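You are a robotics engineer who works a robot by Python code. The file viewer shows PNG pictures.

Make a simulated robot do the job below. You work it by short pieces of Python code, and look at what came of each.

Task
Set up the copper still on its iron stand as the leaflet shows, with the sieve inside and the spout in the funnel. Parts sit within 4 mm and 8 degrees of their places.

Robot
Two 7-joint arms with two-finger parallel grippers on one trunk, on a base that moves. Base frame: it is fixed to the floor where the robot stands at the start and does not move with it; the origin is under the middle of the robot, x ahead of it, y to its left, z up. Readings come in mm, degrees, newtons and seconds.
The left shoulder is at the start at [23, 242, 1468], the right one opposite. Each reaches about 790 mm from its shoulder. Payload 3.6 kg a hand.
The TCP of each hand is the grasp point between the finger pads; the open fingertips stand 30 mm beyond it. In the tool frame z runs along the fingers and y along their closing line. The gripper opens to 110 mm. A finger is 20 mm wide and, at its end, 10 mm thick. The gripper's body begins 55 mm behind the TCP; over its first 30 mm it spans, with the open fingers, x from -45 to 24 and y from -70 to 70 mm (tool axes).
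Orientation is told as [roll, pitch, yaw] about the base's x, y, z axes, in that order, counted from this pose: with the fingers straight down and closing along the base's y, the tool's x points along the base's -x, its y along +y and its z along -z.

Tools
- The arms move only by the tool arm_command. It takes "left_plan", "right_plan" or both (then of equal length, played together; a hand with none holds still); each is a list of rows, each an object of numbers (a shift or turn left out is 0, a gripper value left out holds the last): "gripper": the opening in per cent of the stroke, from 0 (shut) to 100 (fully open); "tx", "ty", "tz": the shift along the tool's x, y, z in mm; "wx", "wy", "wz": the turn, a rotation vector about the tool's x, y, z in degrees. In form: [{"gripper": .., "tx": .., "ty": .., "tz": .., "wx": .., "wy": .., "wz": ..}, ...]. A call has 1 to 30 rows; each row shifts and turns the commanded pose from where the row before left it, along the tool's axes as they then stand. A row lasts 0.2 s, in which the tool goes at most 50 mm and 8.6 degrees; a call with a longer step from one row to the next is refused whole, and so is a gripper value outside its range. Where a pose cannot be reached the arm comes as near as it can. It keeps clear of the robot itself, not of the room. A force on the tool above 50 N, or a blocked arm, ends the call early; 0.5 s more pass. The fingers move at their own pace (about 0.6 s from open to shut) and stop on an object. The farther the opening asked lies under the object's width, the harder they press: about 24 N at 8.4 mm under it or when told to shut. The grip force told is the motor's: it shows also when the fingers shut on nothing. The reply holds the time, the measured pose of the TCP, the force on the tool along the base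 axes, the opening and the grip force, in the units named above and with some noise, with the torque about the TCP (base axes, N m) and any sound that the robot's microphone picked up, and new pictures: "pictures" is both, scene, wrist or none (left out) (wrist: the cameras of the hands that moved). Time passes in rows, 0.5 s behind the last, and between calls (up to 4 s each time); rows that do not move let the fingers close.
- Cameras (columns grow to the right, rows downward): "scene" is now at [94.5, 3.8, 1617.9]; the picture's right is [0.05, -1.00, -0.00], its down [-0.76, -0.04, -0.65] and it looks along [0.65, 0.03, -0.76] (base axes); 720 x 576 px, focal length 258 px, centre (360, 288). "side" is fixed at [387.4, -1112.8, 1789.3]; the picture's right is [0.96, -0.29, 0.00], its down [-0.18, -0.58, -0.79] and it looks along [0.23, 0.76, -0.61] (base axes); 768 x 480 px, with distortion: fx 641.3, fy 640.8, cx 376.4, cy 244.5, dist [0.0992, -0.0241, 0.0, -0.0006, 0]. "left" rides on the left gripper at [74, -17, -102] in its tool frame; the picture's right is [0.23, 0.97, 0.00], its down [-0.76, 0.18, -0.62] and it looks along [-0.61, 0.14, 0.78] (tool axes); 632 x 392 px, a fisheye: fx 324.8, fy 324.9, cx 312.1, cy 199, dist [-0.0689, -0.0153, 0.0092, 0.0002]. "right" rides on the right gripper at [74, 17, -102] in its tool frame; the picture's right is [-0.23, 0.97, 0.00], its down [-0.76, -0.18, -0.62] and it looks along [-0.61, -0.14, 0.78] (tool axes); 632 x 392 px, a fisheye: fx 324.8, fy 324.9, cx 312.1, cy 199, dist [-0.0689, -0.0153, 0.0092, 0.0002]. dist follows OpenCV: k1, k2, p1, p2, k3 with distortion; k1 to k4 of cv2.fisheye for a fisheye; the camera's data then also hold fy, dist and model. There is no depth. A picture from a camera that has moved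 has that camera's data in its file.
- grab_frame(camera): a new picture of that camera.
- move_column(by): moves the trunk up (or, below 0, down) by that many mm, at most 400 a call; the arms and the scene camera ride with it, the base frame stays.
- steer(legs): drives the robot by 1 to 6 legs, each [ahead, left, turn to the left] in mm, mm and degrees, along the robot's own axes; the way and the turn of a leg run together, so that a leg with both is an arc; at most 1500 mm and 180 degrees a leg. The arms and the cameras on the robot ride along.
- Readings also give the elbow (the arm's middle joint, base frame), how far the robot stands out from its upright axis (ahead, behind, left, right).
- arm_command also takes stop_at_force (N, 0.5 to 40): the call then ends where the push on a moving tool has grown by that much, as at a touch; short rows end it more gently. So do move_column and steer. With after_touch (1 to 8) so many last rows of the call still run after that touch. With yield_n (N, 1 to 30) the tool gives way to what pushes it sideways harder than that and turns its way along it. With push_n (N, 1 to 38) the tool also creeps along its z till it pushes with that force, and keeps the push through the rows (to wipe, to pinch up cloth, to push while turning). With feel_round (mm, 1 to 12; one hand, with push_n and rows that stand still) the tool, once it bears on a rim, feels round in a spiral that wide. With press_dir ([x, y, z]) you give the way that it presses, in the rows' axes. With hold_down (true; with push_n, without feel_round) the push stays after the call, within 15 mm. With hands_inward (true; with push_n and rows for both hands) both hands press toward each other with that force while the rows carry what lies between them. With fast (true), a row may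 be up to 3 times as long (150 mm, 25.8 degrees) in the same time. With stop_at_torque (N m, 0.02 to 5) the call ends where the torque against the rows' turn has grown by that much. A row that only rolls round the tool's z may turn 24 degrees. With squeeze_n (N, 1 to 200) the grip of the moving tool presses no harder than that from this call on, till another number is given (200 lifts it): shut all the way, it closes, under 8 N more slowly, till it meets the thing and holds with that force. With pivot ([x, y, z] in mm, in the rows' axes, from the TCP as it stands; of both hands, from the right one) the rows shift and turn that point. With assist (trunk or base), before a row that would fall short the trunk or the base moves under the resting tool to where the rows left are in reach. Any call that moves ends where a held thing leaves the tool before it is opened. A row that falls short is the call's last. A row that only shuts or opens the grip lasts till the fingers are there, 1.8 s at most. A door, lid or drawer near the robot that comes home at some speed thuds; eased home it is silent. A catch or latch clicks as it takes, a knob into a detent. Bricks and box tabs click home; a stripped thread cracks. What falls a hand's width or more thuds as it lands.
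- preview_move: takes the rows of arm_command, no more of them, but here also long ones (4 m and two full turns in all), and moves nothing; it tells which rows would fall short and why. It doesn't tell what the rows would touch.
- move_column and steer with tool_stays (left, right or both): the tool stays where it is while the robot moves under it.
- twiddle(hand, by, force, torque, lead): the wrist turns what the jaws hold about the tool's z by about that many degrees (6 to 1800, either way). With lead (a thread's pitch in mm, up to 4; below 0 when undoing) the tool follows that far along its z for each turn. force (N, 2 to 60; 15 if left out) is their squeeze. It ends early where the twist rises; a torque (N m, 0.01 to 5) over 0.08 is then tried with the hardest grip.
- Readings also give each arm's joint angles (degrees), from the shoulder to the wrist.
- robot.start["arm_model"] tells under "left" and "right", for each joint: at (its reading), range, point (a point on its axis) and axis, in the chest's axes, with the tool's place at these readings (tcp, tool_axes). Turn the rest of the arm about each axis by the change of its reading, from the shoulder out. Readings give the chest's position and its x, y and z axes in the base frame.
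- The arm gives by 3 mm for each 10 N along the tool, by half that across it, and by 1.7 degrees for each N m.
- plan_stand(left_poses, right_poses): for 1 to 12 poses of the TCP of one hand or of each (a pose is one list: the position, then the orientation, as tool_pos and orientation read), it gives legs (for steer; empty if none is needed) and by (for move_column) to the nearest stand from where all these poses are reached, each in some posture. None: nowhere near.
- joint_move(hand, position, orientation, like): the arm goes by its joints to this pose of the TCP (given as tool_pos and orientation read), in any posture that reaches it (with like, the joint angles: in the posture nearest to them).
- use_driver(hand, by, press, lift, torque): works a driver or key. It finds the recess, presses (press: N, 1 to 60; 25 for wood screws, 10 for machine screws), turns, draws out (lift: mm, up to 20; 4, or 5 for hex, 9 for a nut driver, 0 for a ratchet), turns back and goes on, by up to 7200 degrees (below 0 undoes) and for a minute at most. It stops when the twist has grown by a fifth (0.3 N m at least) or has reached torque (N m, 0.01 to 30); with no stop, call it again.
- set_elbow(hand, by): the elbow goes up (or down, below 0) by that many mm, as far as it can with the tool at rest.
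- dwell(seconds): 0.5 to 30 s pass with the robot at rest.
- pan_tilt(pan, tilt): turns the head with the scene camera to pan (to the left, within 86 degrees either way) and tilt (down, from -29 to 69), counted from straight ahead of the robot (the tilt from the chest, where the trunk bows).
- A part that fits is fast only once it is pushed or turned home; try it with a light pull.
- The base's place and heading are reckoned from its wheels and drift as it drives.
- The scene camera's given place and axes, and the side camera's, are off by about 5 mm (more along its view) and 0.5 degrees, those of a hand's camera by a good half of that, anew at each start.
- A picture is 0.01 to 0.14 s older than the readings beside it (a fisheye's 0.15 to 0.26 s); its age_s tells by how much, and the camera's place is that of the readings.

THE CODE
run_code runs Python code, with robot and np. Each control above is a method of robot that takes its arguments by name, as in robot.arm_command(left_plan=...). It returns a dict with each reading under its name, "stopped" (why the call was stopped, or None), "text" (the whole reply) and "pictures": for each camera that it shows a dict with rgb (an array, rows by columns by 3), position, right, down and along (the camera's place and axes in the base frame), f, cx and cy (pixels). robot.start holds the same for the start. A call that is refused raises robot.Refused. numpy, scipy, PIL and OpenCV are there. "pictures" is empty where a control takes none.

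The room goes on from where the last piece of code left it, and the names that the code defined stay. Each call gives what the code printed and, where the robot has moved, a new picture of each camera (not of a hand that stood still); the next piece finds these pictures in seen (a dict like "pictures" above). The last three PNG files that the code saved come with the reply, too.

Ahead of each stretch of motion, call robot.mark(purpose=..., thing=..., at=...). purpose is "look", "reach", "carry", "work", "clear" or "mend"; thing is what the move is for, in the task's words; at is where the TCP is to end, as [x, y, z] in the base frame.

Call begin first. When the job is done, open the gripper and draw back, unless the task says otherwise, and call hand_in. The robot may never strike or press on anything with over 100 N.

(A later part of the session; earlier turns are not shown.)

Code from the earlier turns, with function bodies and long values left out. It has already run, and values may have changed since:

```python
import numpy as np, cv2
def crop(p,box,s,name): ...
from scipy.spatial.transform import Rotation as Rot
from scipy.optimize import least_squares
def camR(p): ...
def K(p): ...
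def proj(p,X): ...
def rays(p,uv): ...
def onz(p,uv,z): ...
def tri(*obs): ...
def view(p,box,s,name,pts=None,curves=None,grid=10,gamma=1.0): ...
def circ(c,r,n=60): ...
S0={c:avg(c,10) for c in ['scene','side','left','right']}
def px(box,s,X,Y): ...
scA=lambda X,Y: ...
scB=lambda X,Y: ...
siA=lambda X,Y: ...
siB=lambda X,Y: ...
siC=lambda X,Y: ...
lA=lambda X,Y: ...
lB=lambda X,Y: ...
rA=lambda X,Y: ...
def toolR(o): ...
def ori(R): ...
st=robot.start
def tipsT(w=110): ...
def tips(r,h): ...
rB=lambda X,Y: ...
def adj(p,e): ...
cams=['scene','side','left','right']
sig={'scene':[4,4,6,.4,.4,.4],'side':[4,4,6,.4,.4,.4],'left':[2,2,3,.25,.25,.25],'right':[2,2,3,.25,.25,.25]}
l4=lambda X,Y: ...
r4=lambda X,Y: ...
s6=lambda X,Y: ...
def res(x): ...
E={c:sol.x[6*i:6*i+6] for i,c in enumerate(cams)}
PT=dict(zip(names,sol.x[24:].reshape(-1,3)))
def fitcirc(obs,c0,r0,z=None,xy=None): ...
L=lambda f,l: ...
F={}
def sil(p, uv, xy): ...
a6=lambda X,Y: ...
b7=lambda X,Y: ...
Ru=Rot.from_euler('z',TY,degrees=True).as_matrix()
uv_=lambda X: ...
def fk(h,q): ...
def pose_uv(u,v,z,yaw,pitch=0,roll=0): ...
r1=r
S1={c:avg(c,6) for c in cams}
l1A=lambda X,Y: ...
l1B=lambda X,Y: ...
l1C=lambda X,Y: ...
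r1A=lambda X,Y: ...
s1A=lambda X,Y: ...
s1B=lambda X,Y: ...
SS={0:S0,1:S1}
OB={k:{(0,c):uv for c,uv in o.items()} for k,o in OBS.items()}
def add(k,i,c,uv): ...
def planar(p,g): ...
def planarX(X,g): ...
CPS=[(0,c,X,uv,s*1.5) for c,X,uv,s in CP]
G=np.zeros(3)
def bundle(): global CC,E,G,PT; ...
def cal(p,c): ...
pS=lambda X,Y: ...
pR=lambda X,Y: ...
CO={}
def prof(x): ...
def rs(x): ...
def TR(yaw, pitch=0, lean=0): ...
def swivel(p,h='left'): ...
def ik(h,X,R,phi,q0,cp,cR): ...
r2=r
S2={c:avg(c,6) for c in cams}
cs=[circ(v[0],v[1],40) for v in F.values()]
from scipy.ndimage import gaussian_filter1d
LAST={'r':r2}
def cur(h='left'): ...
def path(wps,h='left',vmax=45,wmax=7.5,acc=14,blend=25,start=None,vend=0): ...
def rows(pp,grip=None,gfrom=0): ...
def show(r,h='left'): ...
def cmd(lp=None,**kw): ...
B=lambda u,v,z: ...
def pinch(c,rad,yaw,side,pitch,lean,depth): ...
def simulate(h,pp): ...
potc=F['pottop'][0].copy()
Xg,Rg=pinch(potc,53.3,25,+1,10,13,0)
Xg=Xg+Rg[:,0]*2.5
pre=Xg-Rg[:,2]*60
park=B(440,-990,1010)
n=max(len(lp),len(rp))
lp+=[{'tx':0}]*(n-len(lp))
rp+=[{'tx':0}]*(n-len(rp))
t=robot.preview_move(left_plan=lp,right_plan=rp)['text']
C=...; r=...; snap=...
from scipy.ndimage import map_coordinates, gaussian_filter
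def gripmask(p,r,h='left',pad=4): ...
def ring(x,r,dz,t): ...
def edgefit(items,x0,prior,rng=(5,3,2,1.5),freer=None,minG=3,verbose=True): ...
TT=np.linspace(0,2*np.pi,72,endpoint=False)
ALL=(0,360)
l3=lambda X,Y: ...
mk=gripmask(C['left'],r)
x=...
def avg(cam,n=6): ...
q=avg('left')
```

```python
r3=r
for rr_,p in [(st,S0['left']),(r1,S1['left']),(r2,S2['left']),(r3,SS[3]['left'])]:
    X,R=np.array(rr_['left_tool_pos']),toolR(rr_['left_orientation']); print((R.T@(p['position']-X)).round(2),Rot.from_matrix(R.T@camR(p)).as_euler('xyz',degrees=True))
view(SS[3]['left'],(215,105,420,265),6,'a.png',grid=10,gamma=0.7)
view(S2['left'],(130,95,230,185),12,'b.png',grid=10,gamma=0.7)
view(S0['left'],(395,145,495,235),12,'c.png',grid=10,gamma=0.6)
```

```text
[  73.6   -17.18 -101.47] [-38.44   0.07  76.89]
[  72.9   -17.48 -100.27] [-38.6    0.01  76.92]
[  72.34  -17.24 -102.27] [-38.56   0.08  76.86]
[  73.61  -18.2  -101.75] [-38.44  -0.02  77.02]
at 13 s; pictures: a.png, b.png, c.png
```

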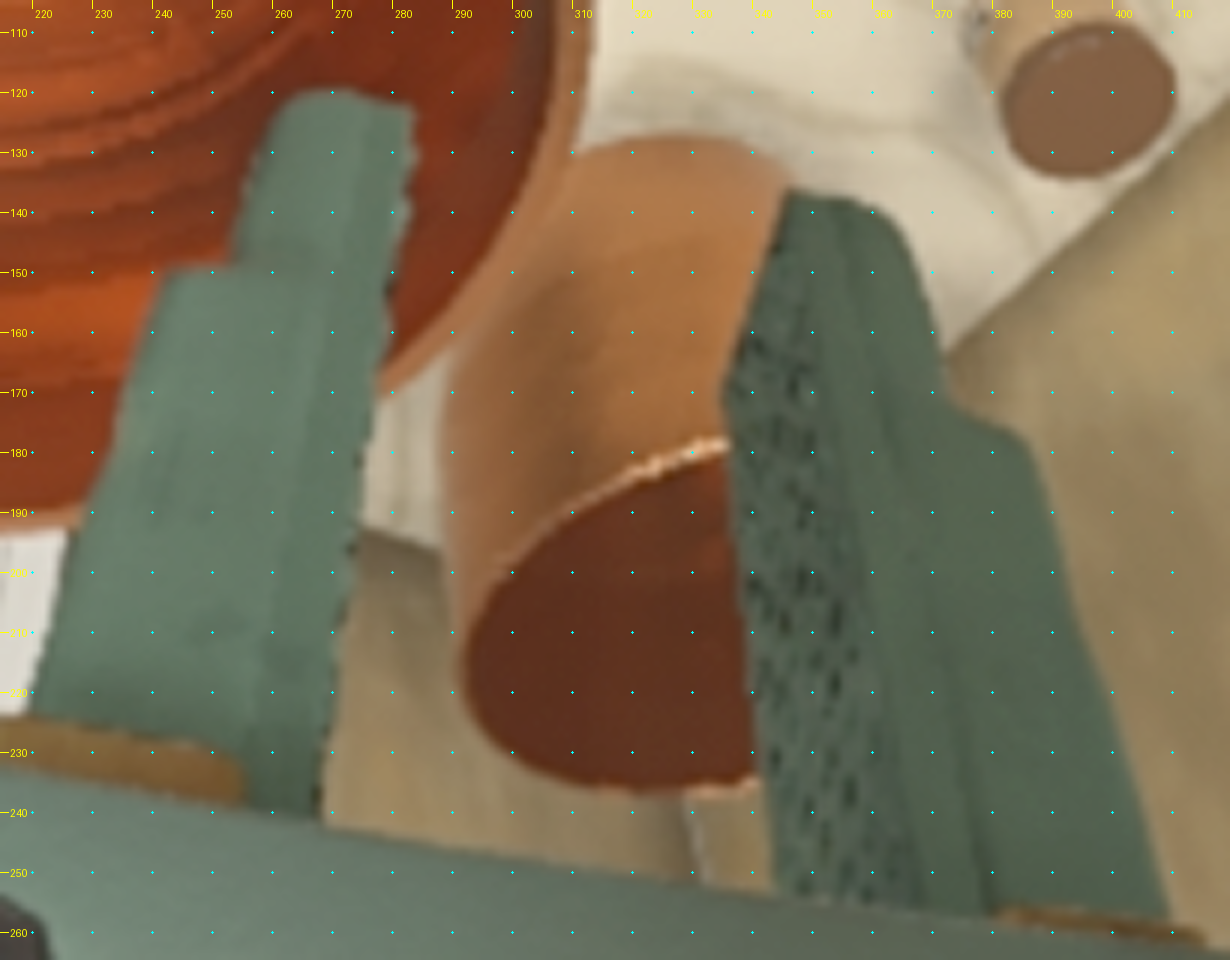

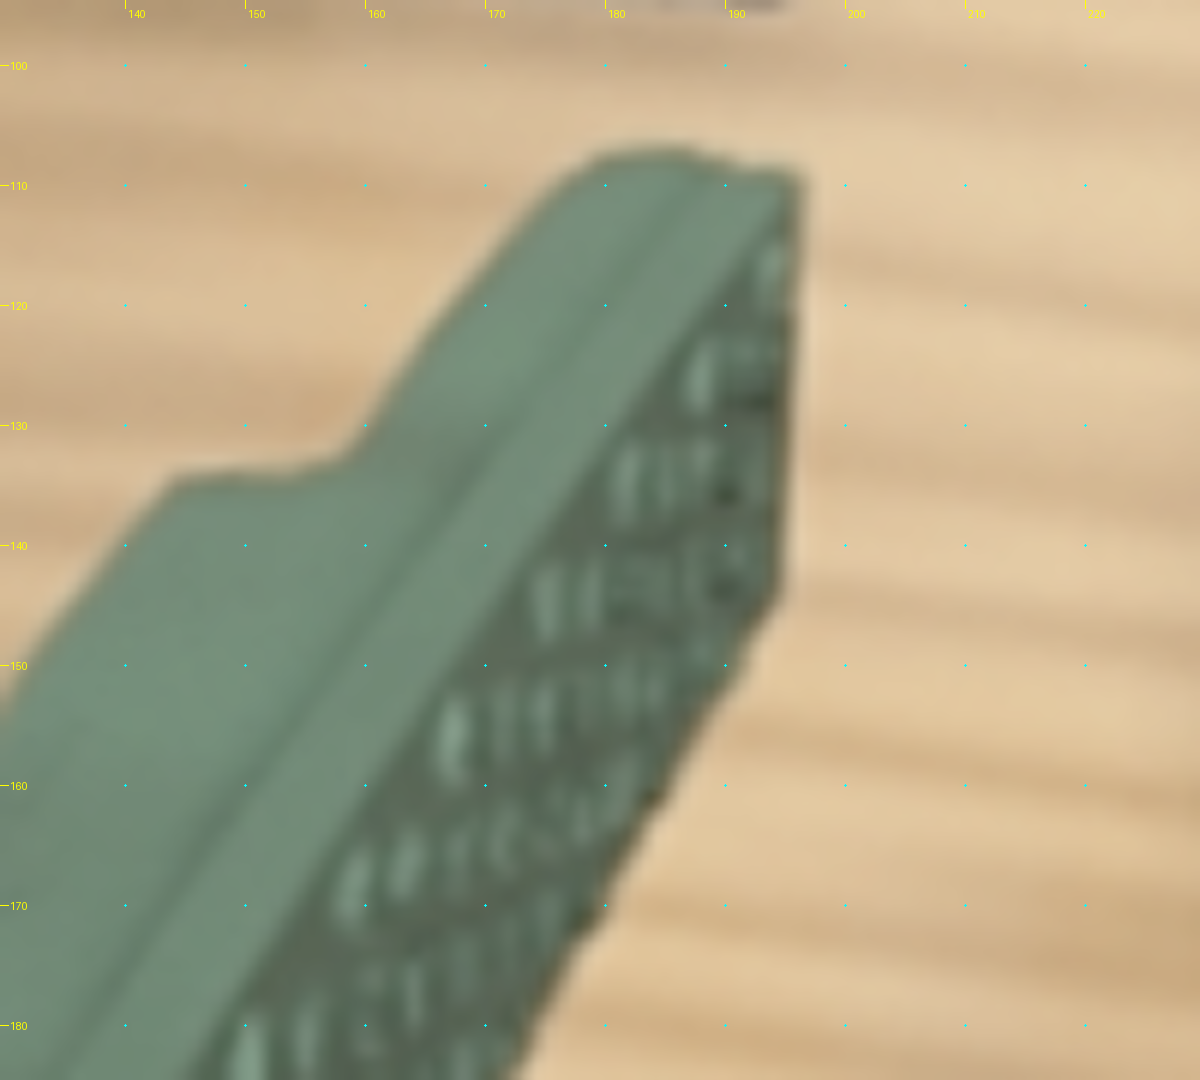

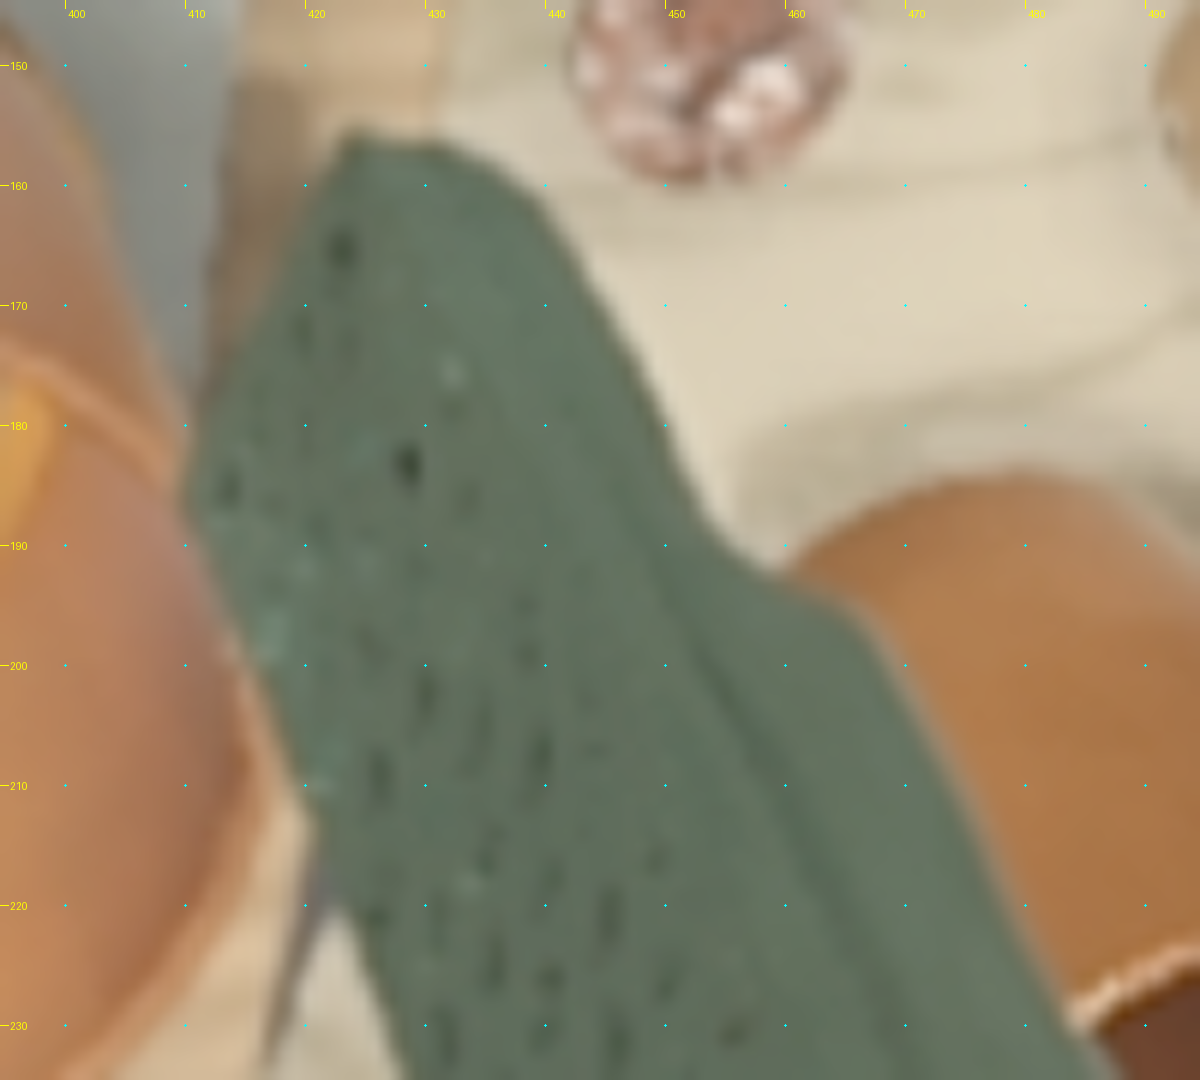

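```python
MP=np.array([73.55,-17.12,-101.7]); MR=Rot.from_euler('xyz',[-38.45,0,76.9],degrees=True).as_matrix()
def tcp_of(p):
    R=camR(p)@MR.T; return p['position']-R@MP,R
TOOLCAM=dict(S0['left']); TOOLCAM['position']=MP; TOOLCAM['right'],TOOLCAM['down'],TOOLCAM['along']=MR.T
FP=[(110,-1,1,(196.5,108.8)),(110,-1,-1,(194.5,144)),(110,1,1,(423.2,155.3)),(110,1,-1,(409.3,186)),(27.5,-1,1,(283.5,122)),(27.5,1,1,(346,135.7)),(27.5,1,-1,(334.8,170))]
CPS=[c for c in CPS if c[1]!='left']
s2A=lambda X,Y:px((95,235),6,X,Y); s2S=lambda X,Y:px((340,150),8,X,Y); r2A=lambda X,Y:px((305,15),5,X,Y)
X_,R_=tcp_of(S2['left']); T2=lambda v:X_+R_@np.array(v,float)
CPS+=[(2,'scene',T2([9.5,-59.5,30]),s2A(1364,240),0.5),(2,'scene',T2([9.5,59.5,30]),s2A(988,226),0.5),(2,'side',T2([0,-63,30]),s2S(584,495),0.4),(2,'side',T2([0,55.5,30]),s2S(296,281),0.4)]
for k,v in dict(matFL=(77,776),matBR=(1457,252),matFR=(1367,846),lidknob=(982,579),thermo=(1295,414),sievebase=(697,635),funnel=(1233,623)).items(): add(k,2,'scene',s2A(*v))
for k,v in dict(stFR=(46,186),stBR=(242,937),stBL=(1326,699),stFL=(1364,96)).items(): add(k,2,'right',r2A(*v))
l3b=lambda X,Y:px((100,0),4,X,Y)
CO['pottop'].append(((3,'left'),L(l3b,[(450,88),(856,440),(430,779),(36,440),(150,210),(745,208),(780,630),(130,660)])))
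CO['pottop'].append(((2,'scene'),L(s2A,[(297,240),(505,99),(593,160),(390,293),(380,135),(530,237)])))
CO['bigin'].append(((2,'right'),L(r2A,[(1165,195),(1339,420),(1110,704),(947,490),(1270,600),(1275,243),(1010,290)])))
CO['smallin'].append(((2,'right'),L(r2A,[(405,433),(556,560),(385,721),(238,590),(500,680),(280,678)])))
CIR={k:np.r_[F[k][0],F[k][1]] for k in CO}
def bundle():
    global E,G,PT,CC,CIR
    names=list(OB); cn=list(CO); keys=sorted({k for o in OB.values() for k in o}|{(i,c) for i,c,*_ in CPS}|{k for o in CO.values() for k,_ in o})
    X0=np.array([PT[k] if k in PT else tri(*[(SS[i][c],np.array(uv)) for (i,c),uv in OB[k].items()])[0] for k in names])
    n0=27+6*len(keys); n1=n0+3*len(names)
    RC={(k,j):rays(SS[key[0]][key[1]],uv)@camR(SS[key[0]][key[1]]) for k in cn for j,(key,uv) in enumerate(CO[k])}
    def camsof(x):
        Ee=dict(zip(cams,x[:24].reshape(4,6))); g=x[24:27]; N=x[27:n0].reshape(-1,6); C={}
        for j,(i,c) in enumerate(keys):
            p=adj(SS[i][c],Ee[c]+(N[j] if c!='side' else 0)); C[i,c]=planar(p,g) if (i==0 or c=='side') else p
        return Ee,g,N,C
    def res(x,show=False):
        Ee,g,N,C=camsof(x); X=x[n0:n1].reshape(-1,3); Ci=x[n1:-4].reshape(-1,4); fa,fd,fz,bias=x[-4:]; r=[]
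        for key in keys:
            idx=[i for i,k in enumerate(names) if key in OB[k]]
            if not idx: continue
            e=proj(C[key],X[idx])-np.array([OB[names[i]][key] for i in idx]); r+=list(e.ravel()/0.3)
            if show: print(key,'rms',np.sqrt((e**2).mean()).round(2),'max',names[idx[np.abs(e).max(1).argmax()]],np.abs(e).max().round(2))
        for k,ci in zip(cn,Ci):
            for j,(key,uv) in enumerate(CO[k]):
                p=C[key]; d=RC[k,j]@camR(p).T; Q=p['position']+d*((ci[2]-p['position'][2])/d[:,2])[:,None]
                t=np.arctan2(Q[:,1]-ci[1],Q[:,0]-ci[0]); t=np.r_[t,t+0.002]; q=proj(p,ci[:3]+ci[3]*np.c_[np.cos(t),np.sin(t),0*t]); m=len(uv)
                T=q[m:]-q[:m]; T/=np.linalg.norm(T,axis=1)[:,None]; e=((np.array(uv)-q[:m])*np.c_[-T[:,1],T[:,0]]).sum(1)-bias
                r+=list(e/0.4)
                if show and np.abs(e).max()>0.9: print(k,key,e.round(1))
        for i,c,Xw,uv,s in CPS:
            e=proj(C[i,c],planarX(Xw,g) if i==0 else Xw)[0]-uv; r+=list(e/s)
            if show and c!='right': print('cp',i,c,e.round(1))
        e=proj(adj(TOOLCAM,Ee['left']),[[sx*(9.5+fa),sy*(w/2+fd),30+fz] for w,sy,sx,_ in FP])-[f[3] for f in FP]; r+=list(e.ravel()/0.6)+[fa/1,fd/1,fz/0.5,bias/0.5]
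        if show: print('fingers',e.round(1).tolist(),x[-4:])
        for c in cams: r+=list(Ee[c]/sig[c])
        r+=list(g/[15,15,1.5]); r+=list((N/[.3,.3,.3,.03,.03,.03]).ravel())
        z=lambda k:X[names.index(k),2]
        r+=[(z('matFR')-z(k))/.2 for k in('matFL','matBR')]+[(z('stFL')-z(k))/.2 for k in('stBL','stBR','stFR')]
        return np.array(r)
    x0=np.r_[np.concatenate([E[c] for c in cams]),G,np.zeros(6*len(keys)),X0.ravel(),np.concatenate([CIR[k] for k in cn]),np.zeros(4)]
    s=least_squares(res,x0,loss='soft_l1',max_nfev=12); res(s.x,True)
    E,G,N,CC=camsof(s.x); PT=dict(zip(names,s.x[n0:n1].reshape(-1,3))); CIR=dict(zip(cn,s.x[n1:-4].reshape(-1,4)))
    print(E,G); print({k:uv_(v).round(1).tolist() for k,v in PT.items()}); print({k:(uv_(v[:3]).round(1).tolist(),round(float(v[3]),1)) for k,v in CIR.items()})
import time; t0=time.time(); bundle(); print(time.time()-t0)
```

```text
(0, 'left') rms 0.21 max stFL 0.42
(0, 'right') rms 0.33 max sievebase 0.71
(0, 'scene') rms 0.22 max sieveknob 0.51
(0, 'side') rms 0.28 max sievebase 0.93
(1, 'left') rms 0.16 max sievebase 0.37
(1, 'right') rms 0.31 max matBR 0.84
(1, 'scene') rms 0.23 max matFL 0.45
(2, 'right') rms 0.34 max stFL 0.67
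(2, 'scene') rms 0.14 max matFR 0.29
coltop (0, 'side') [-0.5  0.2  0.1  0.2 -0.9 -0.2  0.4 -0.8]
coltop (0, 'left') [ 0.5  0.2  0.   0.4 -1.   0.1 -0.8  0.1]
coltop (0, 'right') [ 0.1  0.7  1.  -0.1]
coltop (1, 'left') [ 0.5  0.2 -1.1  0.  -0.3 -0.5 -0.1]
pottop (0, 'right') [ 0.2  0.  -1.1 -0.3  0.6 -0.1]
pottop (1, 'left') [ 0.4 -0.4  0.1 -0.3  1.2  0.3]
pottop (3, 'left') [ 1.  -0.1  0.4  0.9 -0.3 -1.9  0.2 -0.4]
lid (1, 'left') [-0.5  0.4 -0.2  0.   0.1  1.8  0.4]
bigin (2, 'right') [-0.1 -0.  -0.1  0.  -2.3 -0.  -0.1]
cp 0 side [-0.2  0.2]
cp 0 side [ 0.3 -0.1]
cp 2 scene [ 0.1 -0.4]
cp 2 scene [ 0.2 -0.7]
cp 2 side [-0.4 -0.7]
cp 2 side [ 0.6 -0.7]
fingers [[-0.1, 0.1], [-0.1, 0.9], [0.7, -0.5], [0.2, -0.5], [-0.1, 1.0], [-0.4, -0.1], [-0.2, -0.0]] [ 0.28  0.78  0.59 -0.03]
{'scene': array([ 3.25,  2.75, -6.02, -0.23,  0.41, -0.16]), 'side': array([-0.18, -0.07, -1.56,  0.06, -0.01,  0.36]), 'left': array([ 0.5 ,  0.97,  0.2 , -0.04,  0.14,  0.24]), 'right': array([-0.28, -1.52,  6.56, -0.02, -0.22,  0.07])} [ 0.52 -2.46 -0.28]
{'matFR': [548.8, -370.1, 886.3], 'matFL': [552.2, 119.0, 886.3], 'sieveknob': [620.1, -90.8, 961.9], 'sievebase': [620.1, -90.4, 889.9], 'lidknob': [629.2, -215.6, 929.5], 'bottletop': [798.5, -332.0, 1009.2], 'thermo': [698.6, -326.3, 948.6], 'funnel': [603.6, -320.7, 950.1], 'stFL': [592.8, -437.2, 887.8], 'stBL': [740.8, -433.3, 887.8], 'stBR': [748.3, -701.9, 887.9], 'stFR': [600.1, -705.7, 887.7], 'matBR': [847.4, -372.2, 886.3], 'spout': [751.3, -266.1, 891.8]}
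{'coltop': ([627.0, 45.1, 972.0], 58.1), 'pottop': ([772.0, 38.6, 982.1], 56.3), 'headtop': ([774.4, -112.4, 967.9], 59.6), 'lid': ([628.6, -216.0, 896.1], 62.6), 'sieve': ([619.8, -91.0, 889.7], 53.8), 'funnel': ([603.9, -320.5, 951.2], 28.0), 'bigin': ([669.0, -509.2, 899.7], 53.7), 'smallin': ([673.1, -664.5, 899.1], 26.4)}
5.797566175460815
at 13 s; pictures: none, as the robot has not moved
```

```python
def cur(h='left'):
    r=LAST['r']
    if h=='left': return tcp_of(robot.grab_frame(camera='left')['pictures']['left'])
    return np.array(r[h+'_tool_pos'],float),toolR(r[h+'_orientation'])
potc=CIR['pottop'][:3].copy()
Xg,Rg=pinch(potc,53.3,25,+1,10,13,0); Xg=Xg+Rg[:,0]*2.5
robot.mark(purpose='reach',thing='copper pot',at=list(Xg.round()))
lp=rows(path([(Xg,Rg)],acc=10))+[{'tx':0},{'gripper':0},{'tx':0},{'tx':0}]
r=cmd(lp); C=snap(4); print(uv_(Xg),uv_(cur()[0]))
cs=[circ(potc,56.3),circ(potc,53.3)]
view(C['left'],(0,0,460,280),3,'a.png',curves=cs,grid=20)
view(C['side'],(295,110,385,210),10,'b.png',curves=cs,grid=0,gamma=0.7)
```

```text
t 15.2 stopped None | uv [746.1  84.6 981.1] ori [13.4, -9.6, 40.4] F [0.2, -1.3, 0.4] M [0.06, 0.19, -0.01] w 6.8 gf 24.3 
  q [76.9, 56.6, -86.3, 61.0, 96.1, -88.8, 59.1] elbow [ 455.   28. 1234.] chest [372.3, -365.1, 1292.0] [343.8, -371.3, 17.3]
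  >> left_mean force: [-0.14, -0.31, 0.08]
  >> right_mean force: [0.06, -0.05, -0.09]
  >> left joints allow a turn about the tool's z of: [230.0, -110.0]
[747.19  85.97 981.68] [746.21  84.76 980.62]
at 15 s; pictures: scene, left, side, a.png, b.png
```

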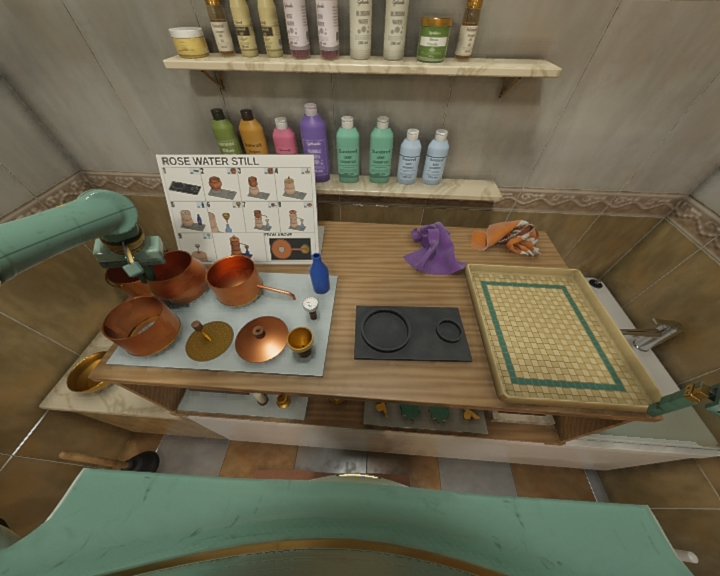

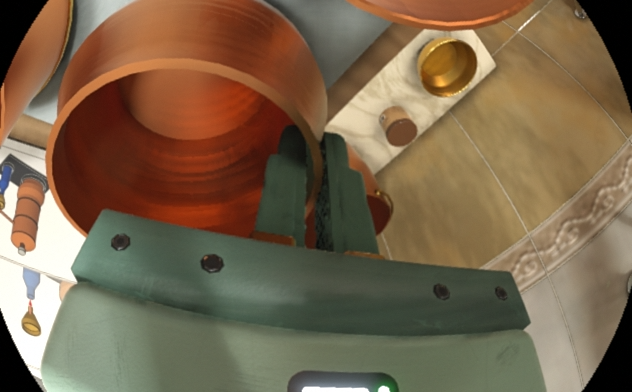

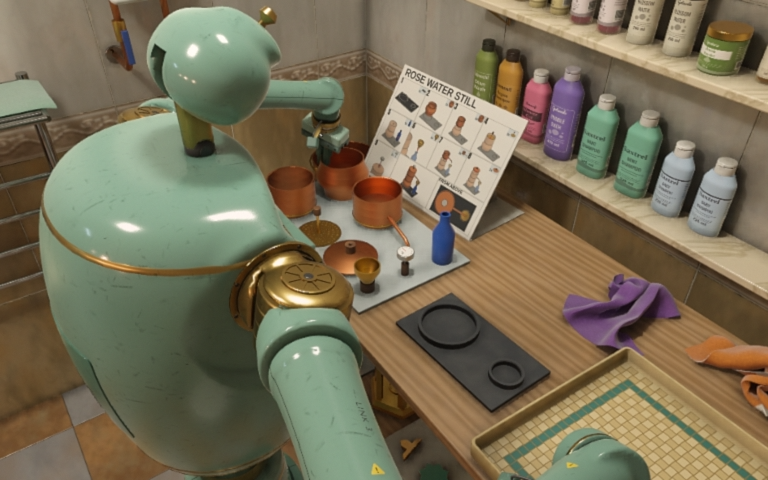

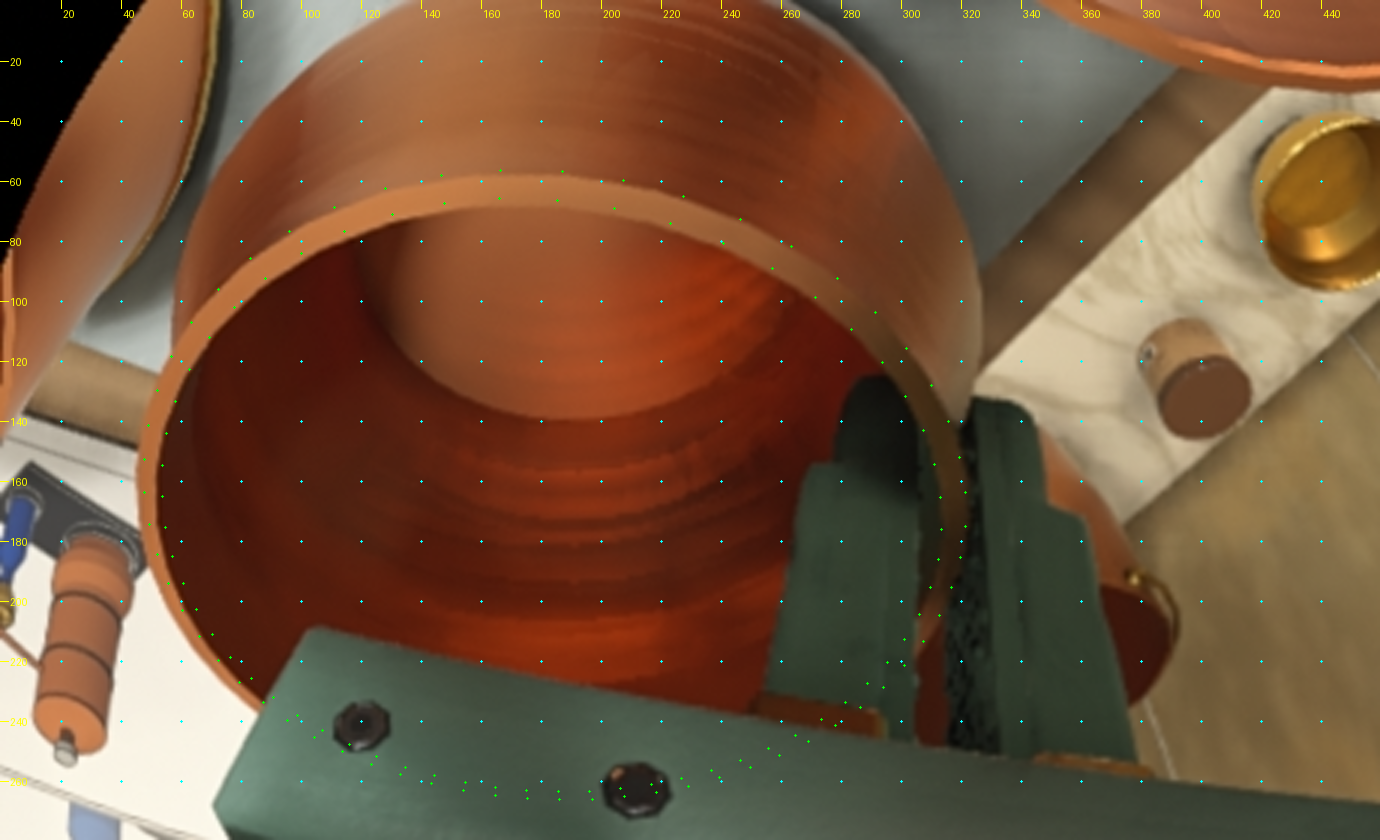

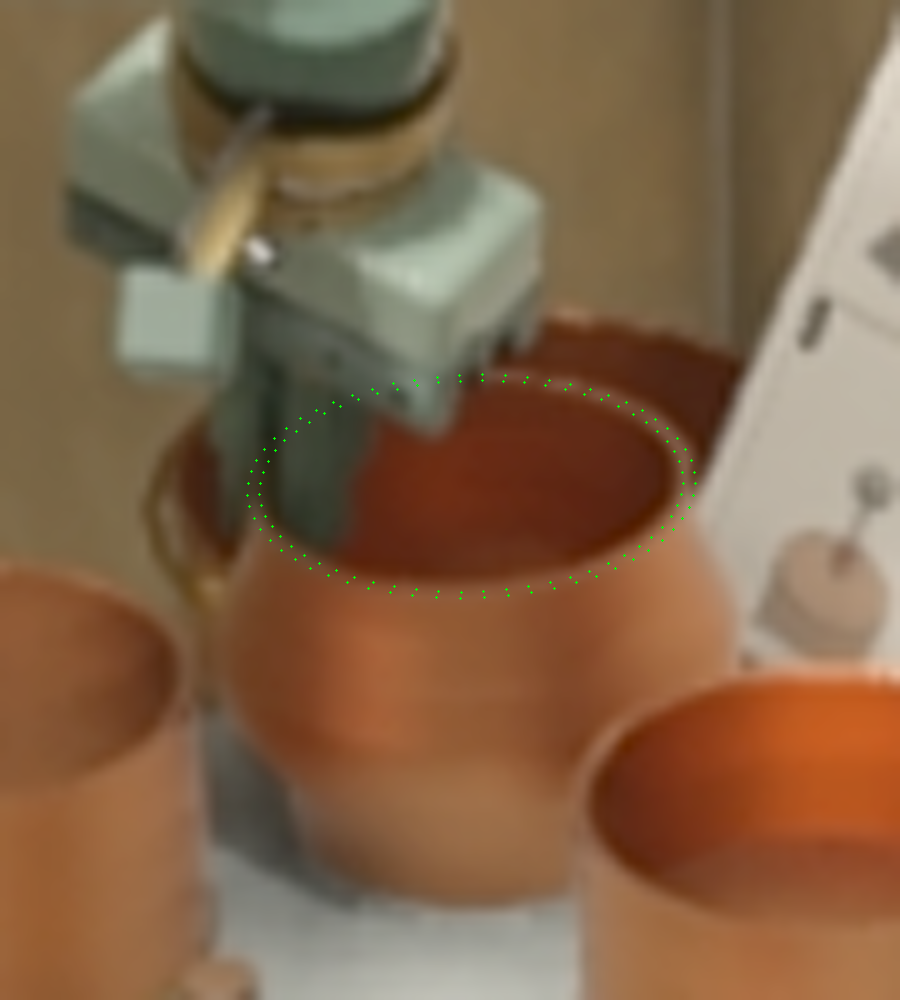

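```python
def edgefit(items,x0,prior,rng=(5,3,2,1.5),freer=None,minG=3,verbose=True):
    """items: (cam,mask,radius,dz,arc,pol); pol=+1 brighter outward, -1 darker outward, 0 any, or an rgb weight vector"""
    x=np.array(x0,float); x0=x.copy(); prior=np.array(prior,float)
    nr=len(freer) if freer else 0; x=np.r_[x,np.zeros(nr)]
    rad=lambda x,r:r+(x[5+freer.index(r)] if freer and r in freer else 0)
    for Rg_ in rng:
        M=[]
        for p,mask,r,dz,arc,pol in items:
            d=p['position']-x[:3]; a=np.arctan2(d[1],d[0]); t=a+np.radians(np.arange(arc[0],arc[1],3. if r>20 else 8.))
            q=proj(p,ring(x,rad(x,r),dz,t)); q2=proj(p,ring(x,rad(x,r),dz,t+0.002)); T=q2-q; T/=np.linalg.norm(T,axis=1)[:,None]; N=np.c_[T[:,1],-T[:,0]]
            N*=np.sign(((proj(p,ring(x,rad(x,r)+0.1,dz,t))-q)*N).sum(1))[:,None]
            Rr=Rg_ if p.get('model')=='fisheye' else max(1.2,Rg_*0.4)
            s=np.arange(-Rr-0.25,Rr+0.26,0.25); U=q[:,None]+s[None,:,None]*N[:,None]
            if 'sm' not in p: p['sm']=gaussian_filter(p.get('rgbf',p['rgb'].astype(float)),(0.6,0.6,0))
            I=lambda U:np.stack([map_coordinates(p['sm'][...,c],[U[...,1],U[...,0]],order=1,mode='nearest') for c in range(3)],-1)
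            D=I(U+0.5*N[:,None])-I(U-0.5*N[:,None])
            g=D@np.array(pol,float) if np.ndim(pol) else (np.linalg.norm(D,axis=-1) if pol==0 else pol*D.sum(-1)/1.732)
            g=gaussian_filter1d(g,1.0,axis=1,mode='nearest')
            k=g.argmax(1); H_,W_=p['rgb'].shape[:2]
            ok=(k>0)&(k<len(s)-1)&(g.max(1)>minG)&(q[:,0]>3)&(q[:,0]<W_-4)&(q[:,1]>3)&(q[:,1]<H_-4)
            if mask is not None: ok&=~mask[np.clip(q[:,1].round().astype(int),0,H_-1),np.clip(q[:,0].round().astype(int),0,W_-1)]
            M.append((p,r,dz,t[ok],(q+s[k][:,None]*N)[ok],N[ok]))
        def rs(x,split=False):
            o=[((proj(p,ring(x,rad(x,r),dz,t))-e)*N).sum(1) if len(t) else np.zeros(0) for p,r,dz,t,e,N in M]
            return o if split else np.r_[np.concatenate(o),(x[:5]-x0)/prior*0.5,x[5:]*0.2]
        for _ in range(3):
            e=rs(x); w=np.ones(len(e)); n_=len(e)-5-nr; w[:n_]=1/np.sqrt(1+(e[:n_]/max(0.4,Rg_*0.25))**2)
            x=least_squares(lambda x:rs(x)*w,x).x
    if verbose: print('fit uv',uv_(x[:3]).round(1),'lean(u,v) deg',(np.degrees(axis_of(x)@Ru)[:2]).round(1),'dr',x[5:].round(2),[(len(o),round(float(np.median(np.abs(o))),2) if len(o) else None) for o in rs(x,True)])
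    return x
def axis_of(x): return Rot.from_rotvec(np.radians([x[3],x[4],0])).apply([0,0,1])
def x_of(c,a):
    v=np.cross([0,0,1],a); n=np.linalg.norm(v); v=v/max(n,1e-9)*np.degrees(np.arcsin(n)); return np.r_[c,v[:2]]
def inhand(x):
    X,R=cur(); return R.T@(x[:3]-X),R.T@axis_of(x)
def heldx(H):
    X,R=cur(); return x_of(X+R@H[0],R@H[1])
def place(H,c,Rnom):
    """tool pose that puts the held point at c with its axis upright, nearest to Rnom"""
    a=Rnom@H[1]; v=np.cross(a,[0,0,1]); n=np.linalg.norm(v); R=Rot.from_rotvec(v/max(n,1e-9)*np.arcsin(n)).as_matrix()@Rnom
    return np.array(c,float)-R@H[0],R
def masks(C): return {c:gripmask(C[c],LAST['r'],pad=5 if c=='left' else 2) for c in C}
Mk=masks(C)
x=edgefit([(C['left'],Mk['left'],53.3,0,ALL,1),(C['left'],Mk['left'],56.3,0,(-50,50),-1),(C['side'],Mk['side'],53.3,0,ALL,1),(C['scene'],Mk['scene'],53.3,0,ALL,1)],np.r_[potc,0,0],[9,9,9,9,9])
H=inhand(x)
RING=CIR['bigin'][:3].copy(); ru,rv,_=uv_(RING); POTH=95.7
X,R=cur()
wps=[(X+[0,0,125],R),place(H,B(685,-330,1005+POTH),TR(-10,10,13)),place(H,B(ru,rv,985+POTH),TR(-25,10,13)),place(H,B(ru,rv,914+POTH),TR(-25,10,13))]
lp=rows(path(wps,vmax=40,acc=10,blend=35)); t=robot.preview_move(left_plan=lp)['text']; print(len(lp),t)
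if 'every row' in t:
    robot.mark(purpose='carry',thing='copper pot',at=list(wps[-1][0].round()))
    r=cmd(lp); C=snap(5); Mk=masks(C); print('pred',uv_(heldx(H)[:3]))
    x=edgefit([(C['left'],Mk['left'],53.3,0,ALL,1),(C['left'],Mk['left'],56.3,0,(-50,50),-1),(C['side'],Mk['side'],53.3,0,ALL,1),(C['scene'],Mk['scene'],53.3,0,ALL,1)],heldx(H),[9,9,9,9,9],rng=(9,6,4,2,1.5))
    cs=[ring(x,53.3,0,TT),ring(x,49.5,-POTH,TT),circ(RING,53.7)]
    view(C['left'],(0,0,460,280),3,'a.png',curves=cs,grid=20)
    view(C['side'],(400,230,510,360),8,'b.png',curves=cs,grid=0,gamma=0.7)
    view(C['scene'],(340,255,440,365),9,'c.png',curves=cs,grid=0,gamma=0.7)
```

```text
fit uv [771.4  38.8 985. ] lean(u,v) deg [-0.6  0. ] dr [] [(40, 0.27), (26, 0.54), (52, 0.32), (60, 0.32)]
23 every row is in reach
t 20.7 stopped None | uv [ 687.9 -458.6 1005.5] ori [13.8, -9.0, -9.9] F [-0.1, -1.4, -4.4] M [0.24, -0.03, 0.03] w 6.8 gf 23.6 
  q [82.0, 7.2, -94.2, 87.5, 98.3, -109.7, 91.6] elbow [ 570. -208. 1222.] chest [369.7, -365.6, 1293.0] [343.8, -371.2, 17.3]
  >> left joints allow a turn about the tool's z of: [260.0, -80.0]
pred [ 669.   -508.48 1009.49]
fit uv [ 668.3 -507.3 1007.9] lean(u,v) deg [ 0.7 -0.1] dr [] [(13, 0.99), (1, 0.01), (77, 0.12), (39, 0.24)]
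at 21 s; pictures: scene, left, side, a.png, b.png, c.png
```

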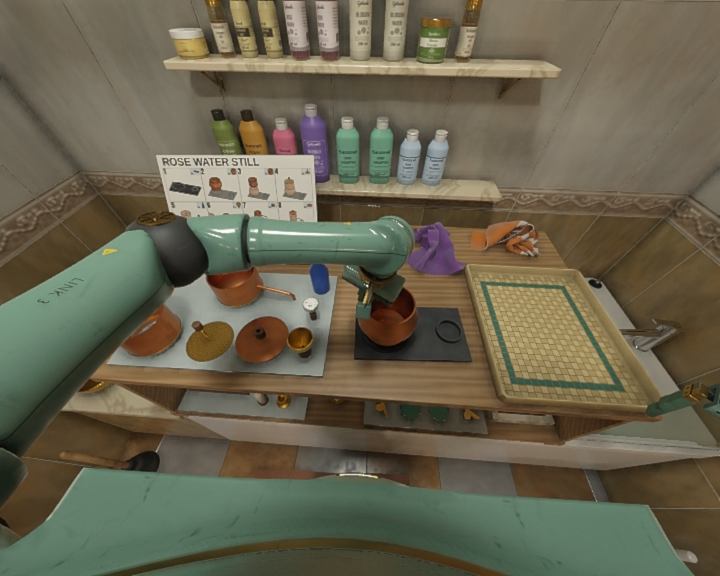

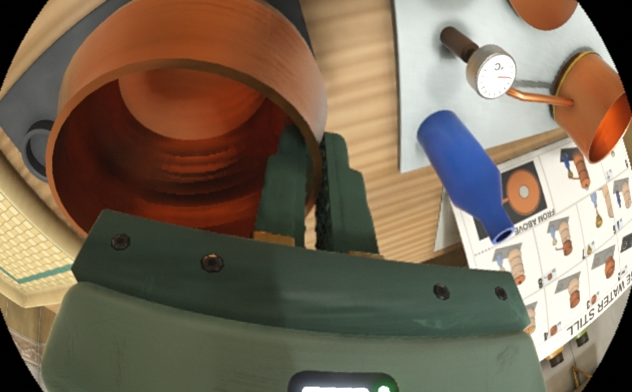

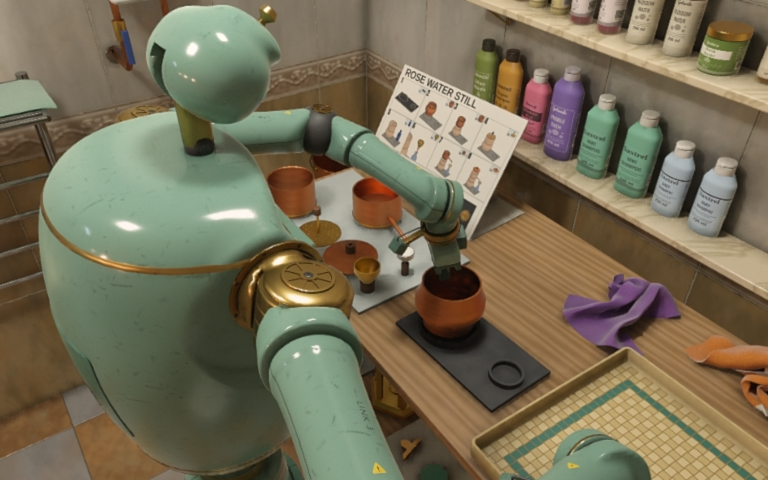

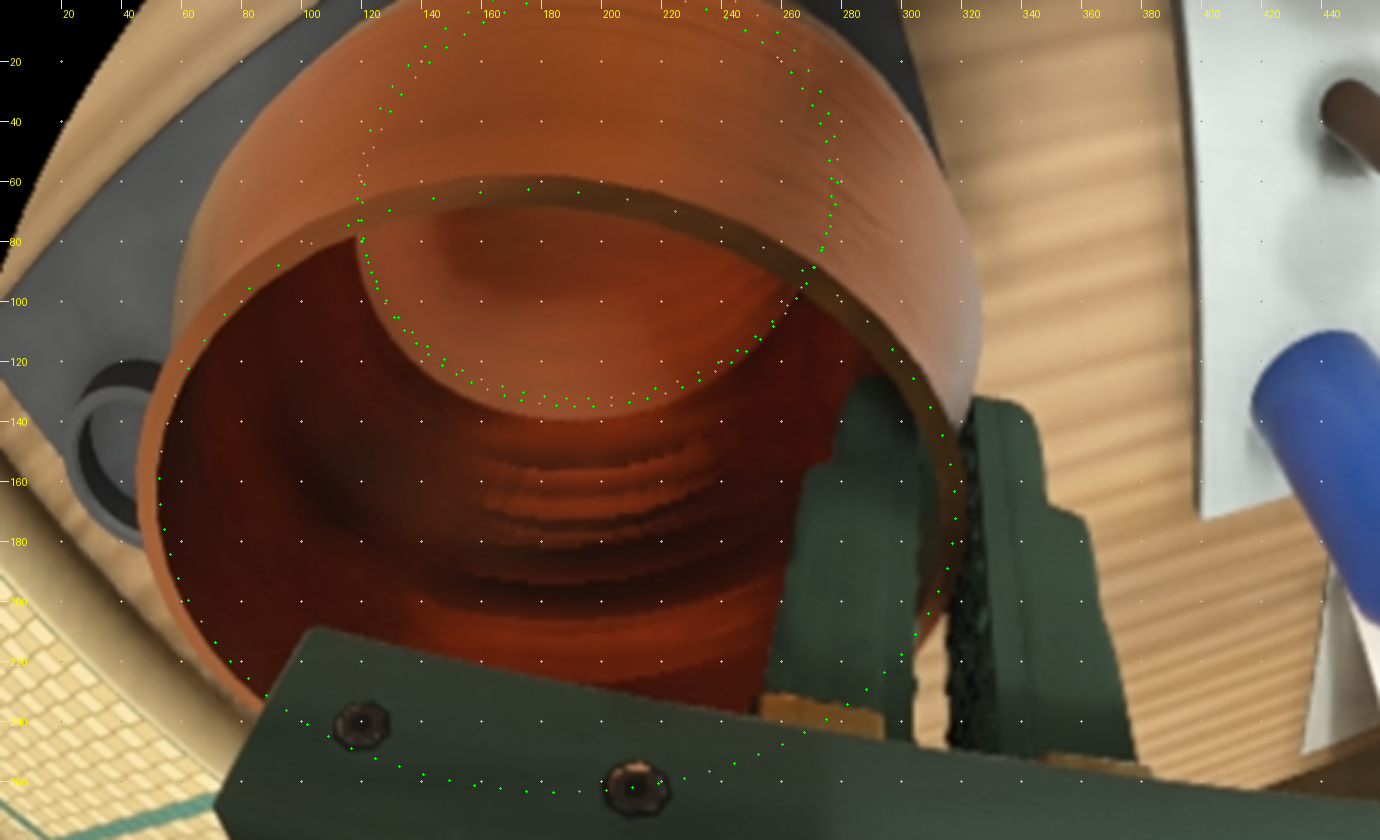

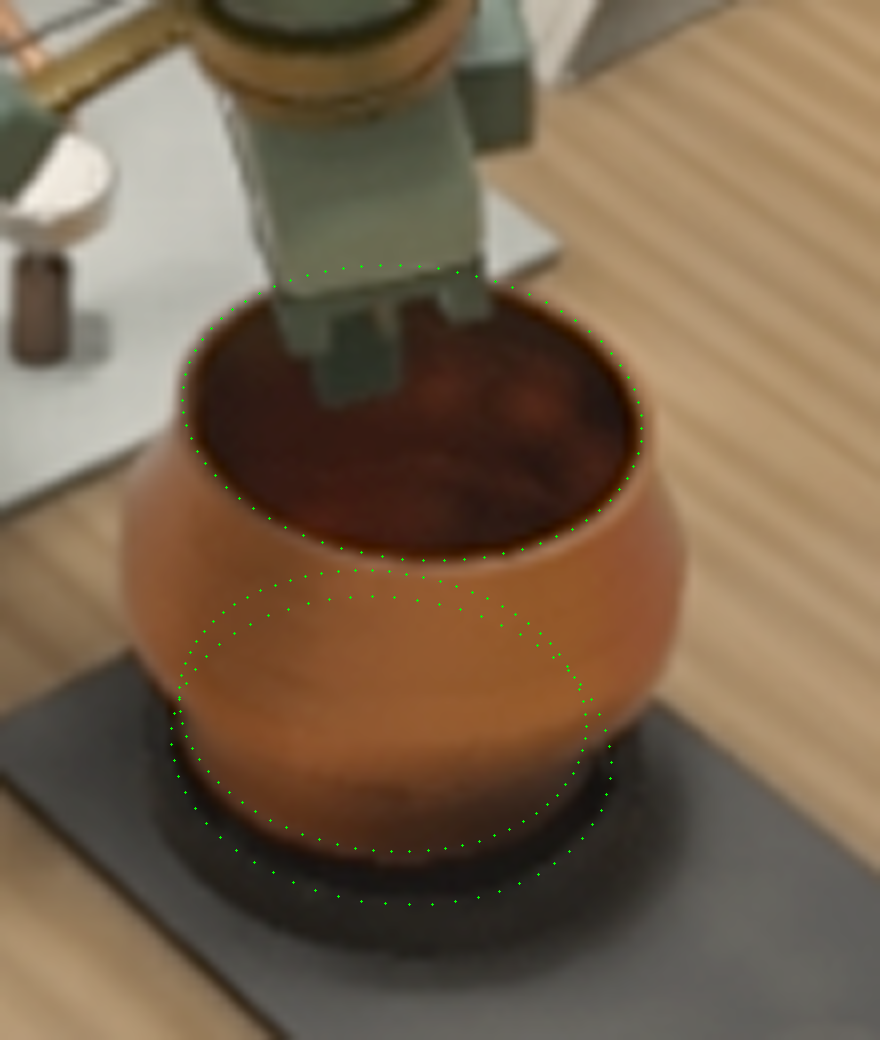

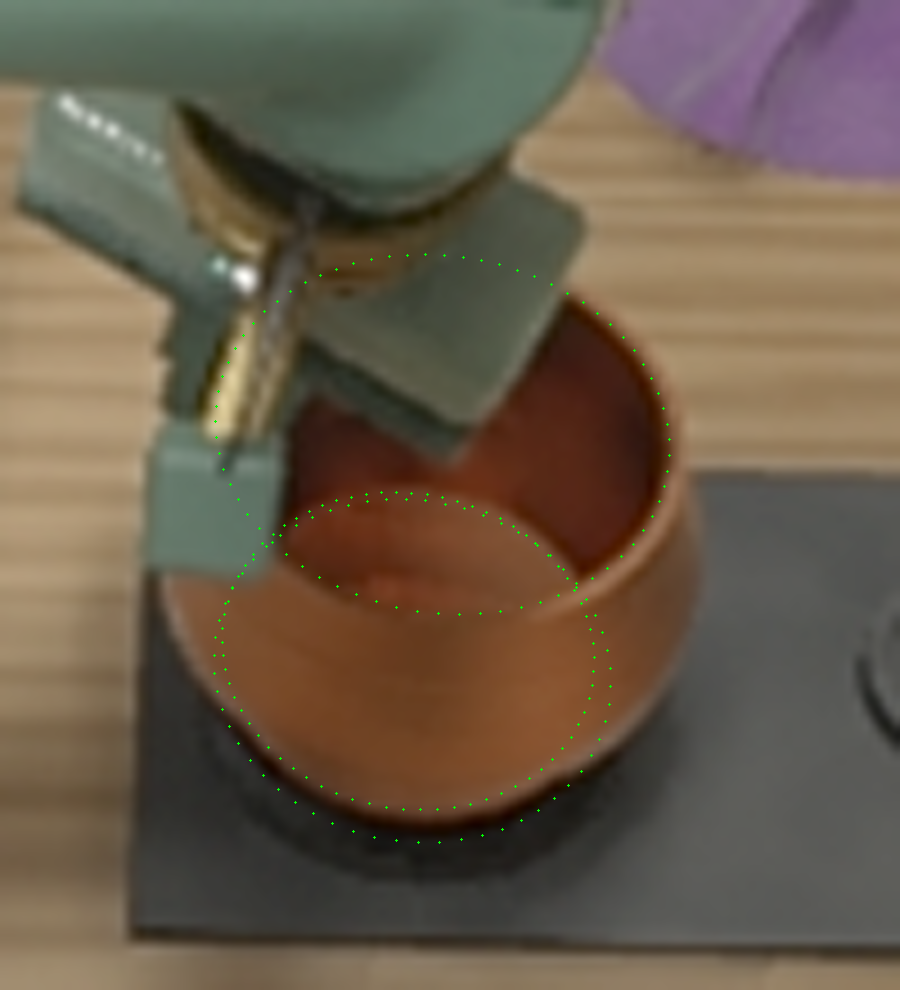

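```python
def moved(p,pl_old,pl_new):
    """camera p taken when the hand stood as in pl_old, carried along with the hand to pl_new"""
    X0_,R0_=tcp_of(pl_old); X1,R1=tcp_of(pl_new); Q=R1@R0_.T; q=dict(p); q['position']=X1+Q@(p['position']-X0_)
    for k in('right','down','along'): q[k]=Q@p[k]
    return q
L4=moved(cal(SS[4]['left'],'left'),SS[4]['left'],SS[5]['left'])
its=[(L4,Mk['left'],53.3,0,ALL,1),(L4,Mk['left'],56.3,0,(-50,50),-1),(C['left'],Mk['left'],56.3,0,(-40,20),1),(C['side'],Mk['side'],53.31,0,ALL,1),(C['scene'],Mk['scene'],53.31,0,ALL,1),
     (C['side'],None,51.,-POTH,(-60,40),-1),(C['scene'],None,51.,-POTH,(-30,30),-1),(L4,Mk['left'],48.,-POTH+3,(110,250),-1),(C['left'],Mk['left'],48.,-POTH+3,(110,250),-1),(C['scene'],Mk['scene'],48.,-POTH+3,(130,220),-1)]
x=edgefit(its,heldx(H),[9,9,9,9,9],rng=(4,3,2,1.5),freer=[53.3,56.3,53.31,51.,48.])
print('foot',uv_(x[:3]-axis_of(x)*POTH),'ring',uv_(RING))
cs=[ring(x,53.3+x[5],0,TT),ring(x,56.3+x[6],0,TT),ring(x,48+x[9],-POTH+3,TT),circ(CIR['smallin'][:3],26.4)]
view(C['left'],(0,0,560,280),3,'a.png',curves=cs,pts=np.array(list(PT.values())),grid=20)
```

```text
fit uv [ 667.8 -508.2 1009.4] lean(u,v) deg [0.4 0.3] dr [-1.14 -0.91  0.15  1.52  0.43] [(40, 0.23), (26, 0.24), (19, 0.24), (77, 0.29), (36, 0.48), (34, 0.12), (20, 0.04), (42, 0.25), (47, 0.23), (14, 0.2)]
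foot [ 667.09 -508.71  913.72] ring [ 669.01 -509.18  899.66]
at 21 s; pictures: a.png
```

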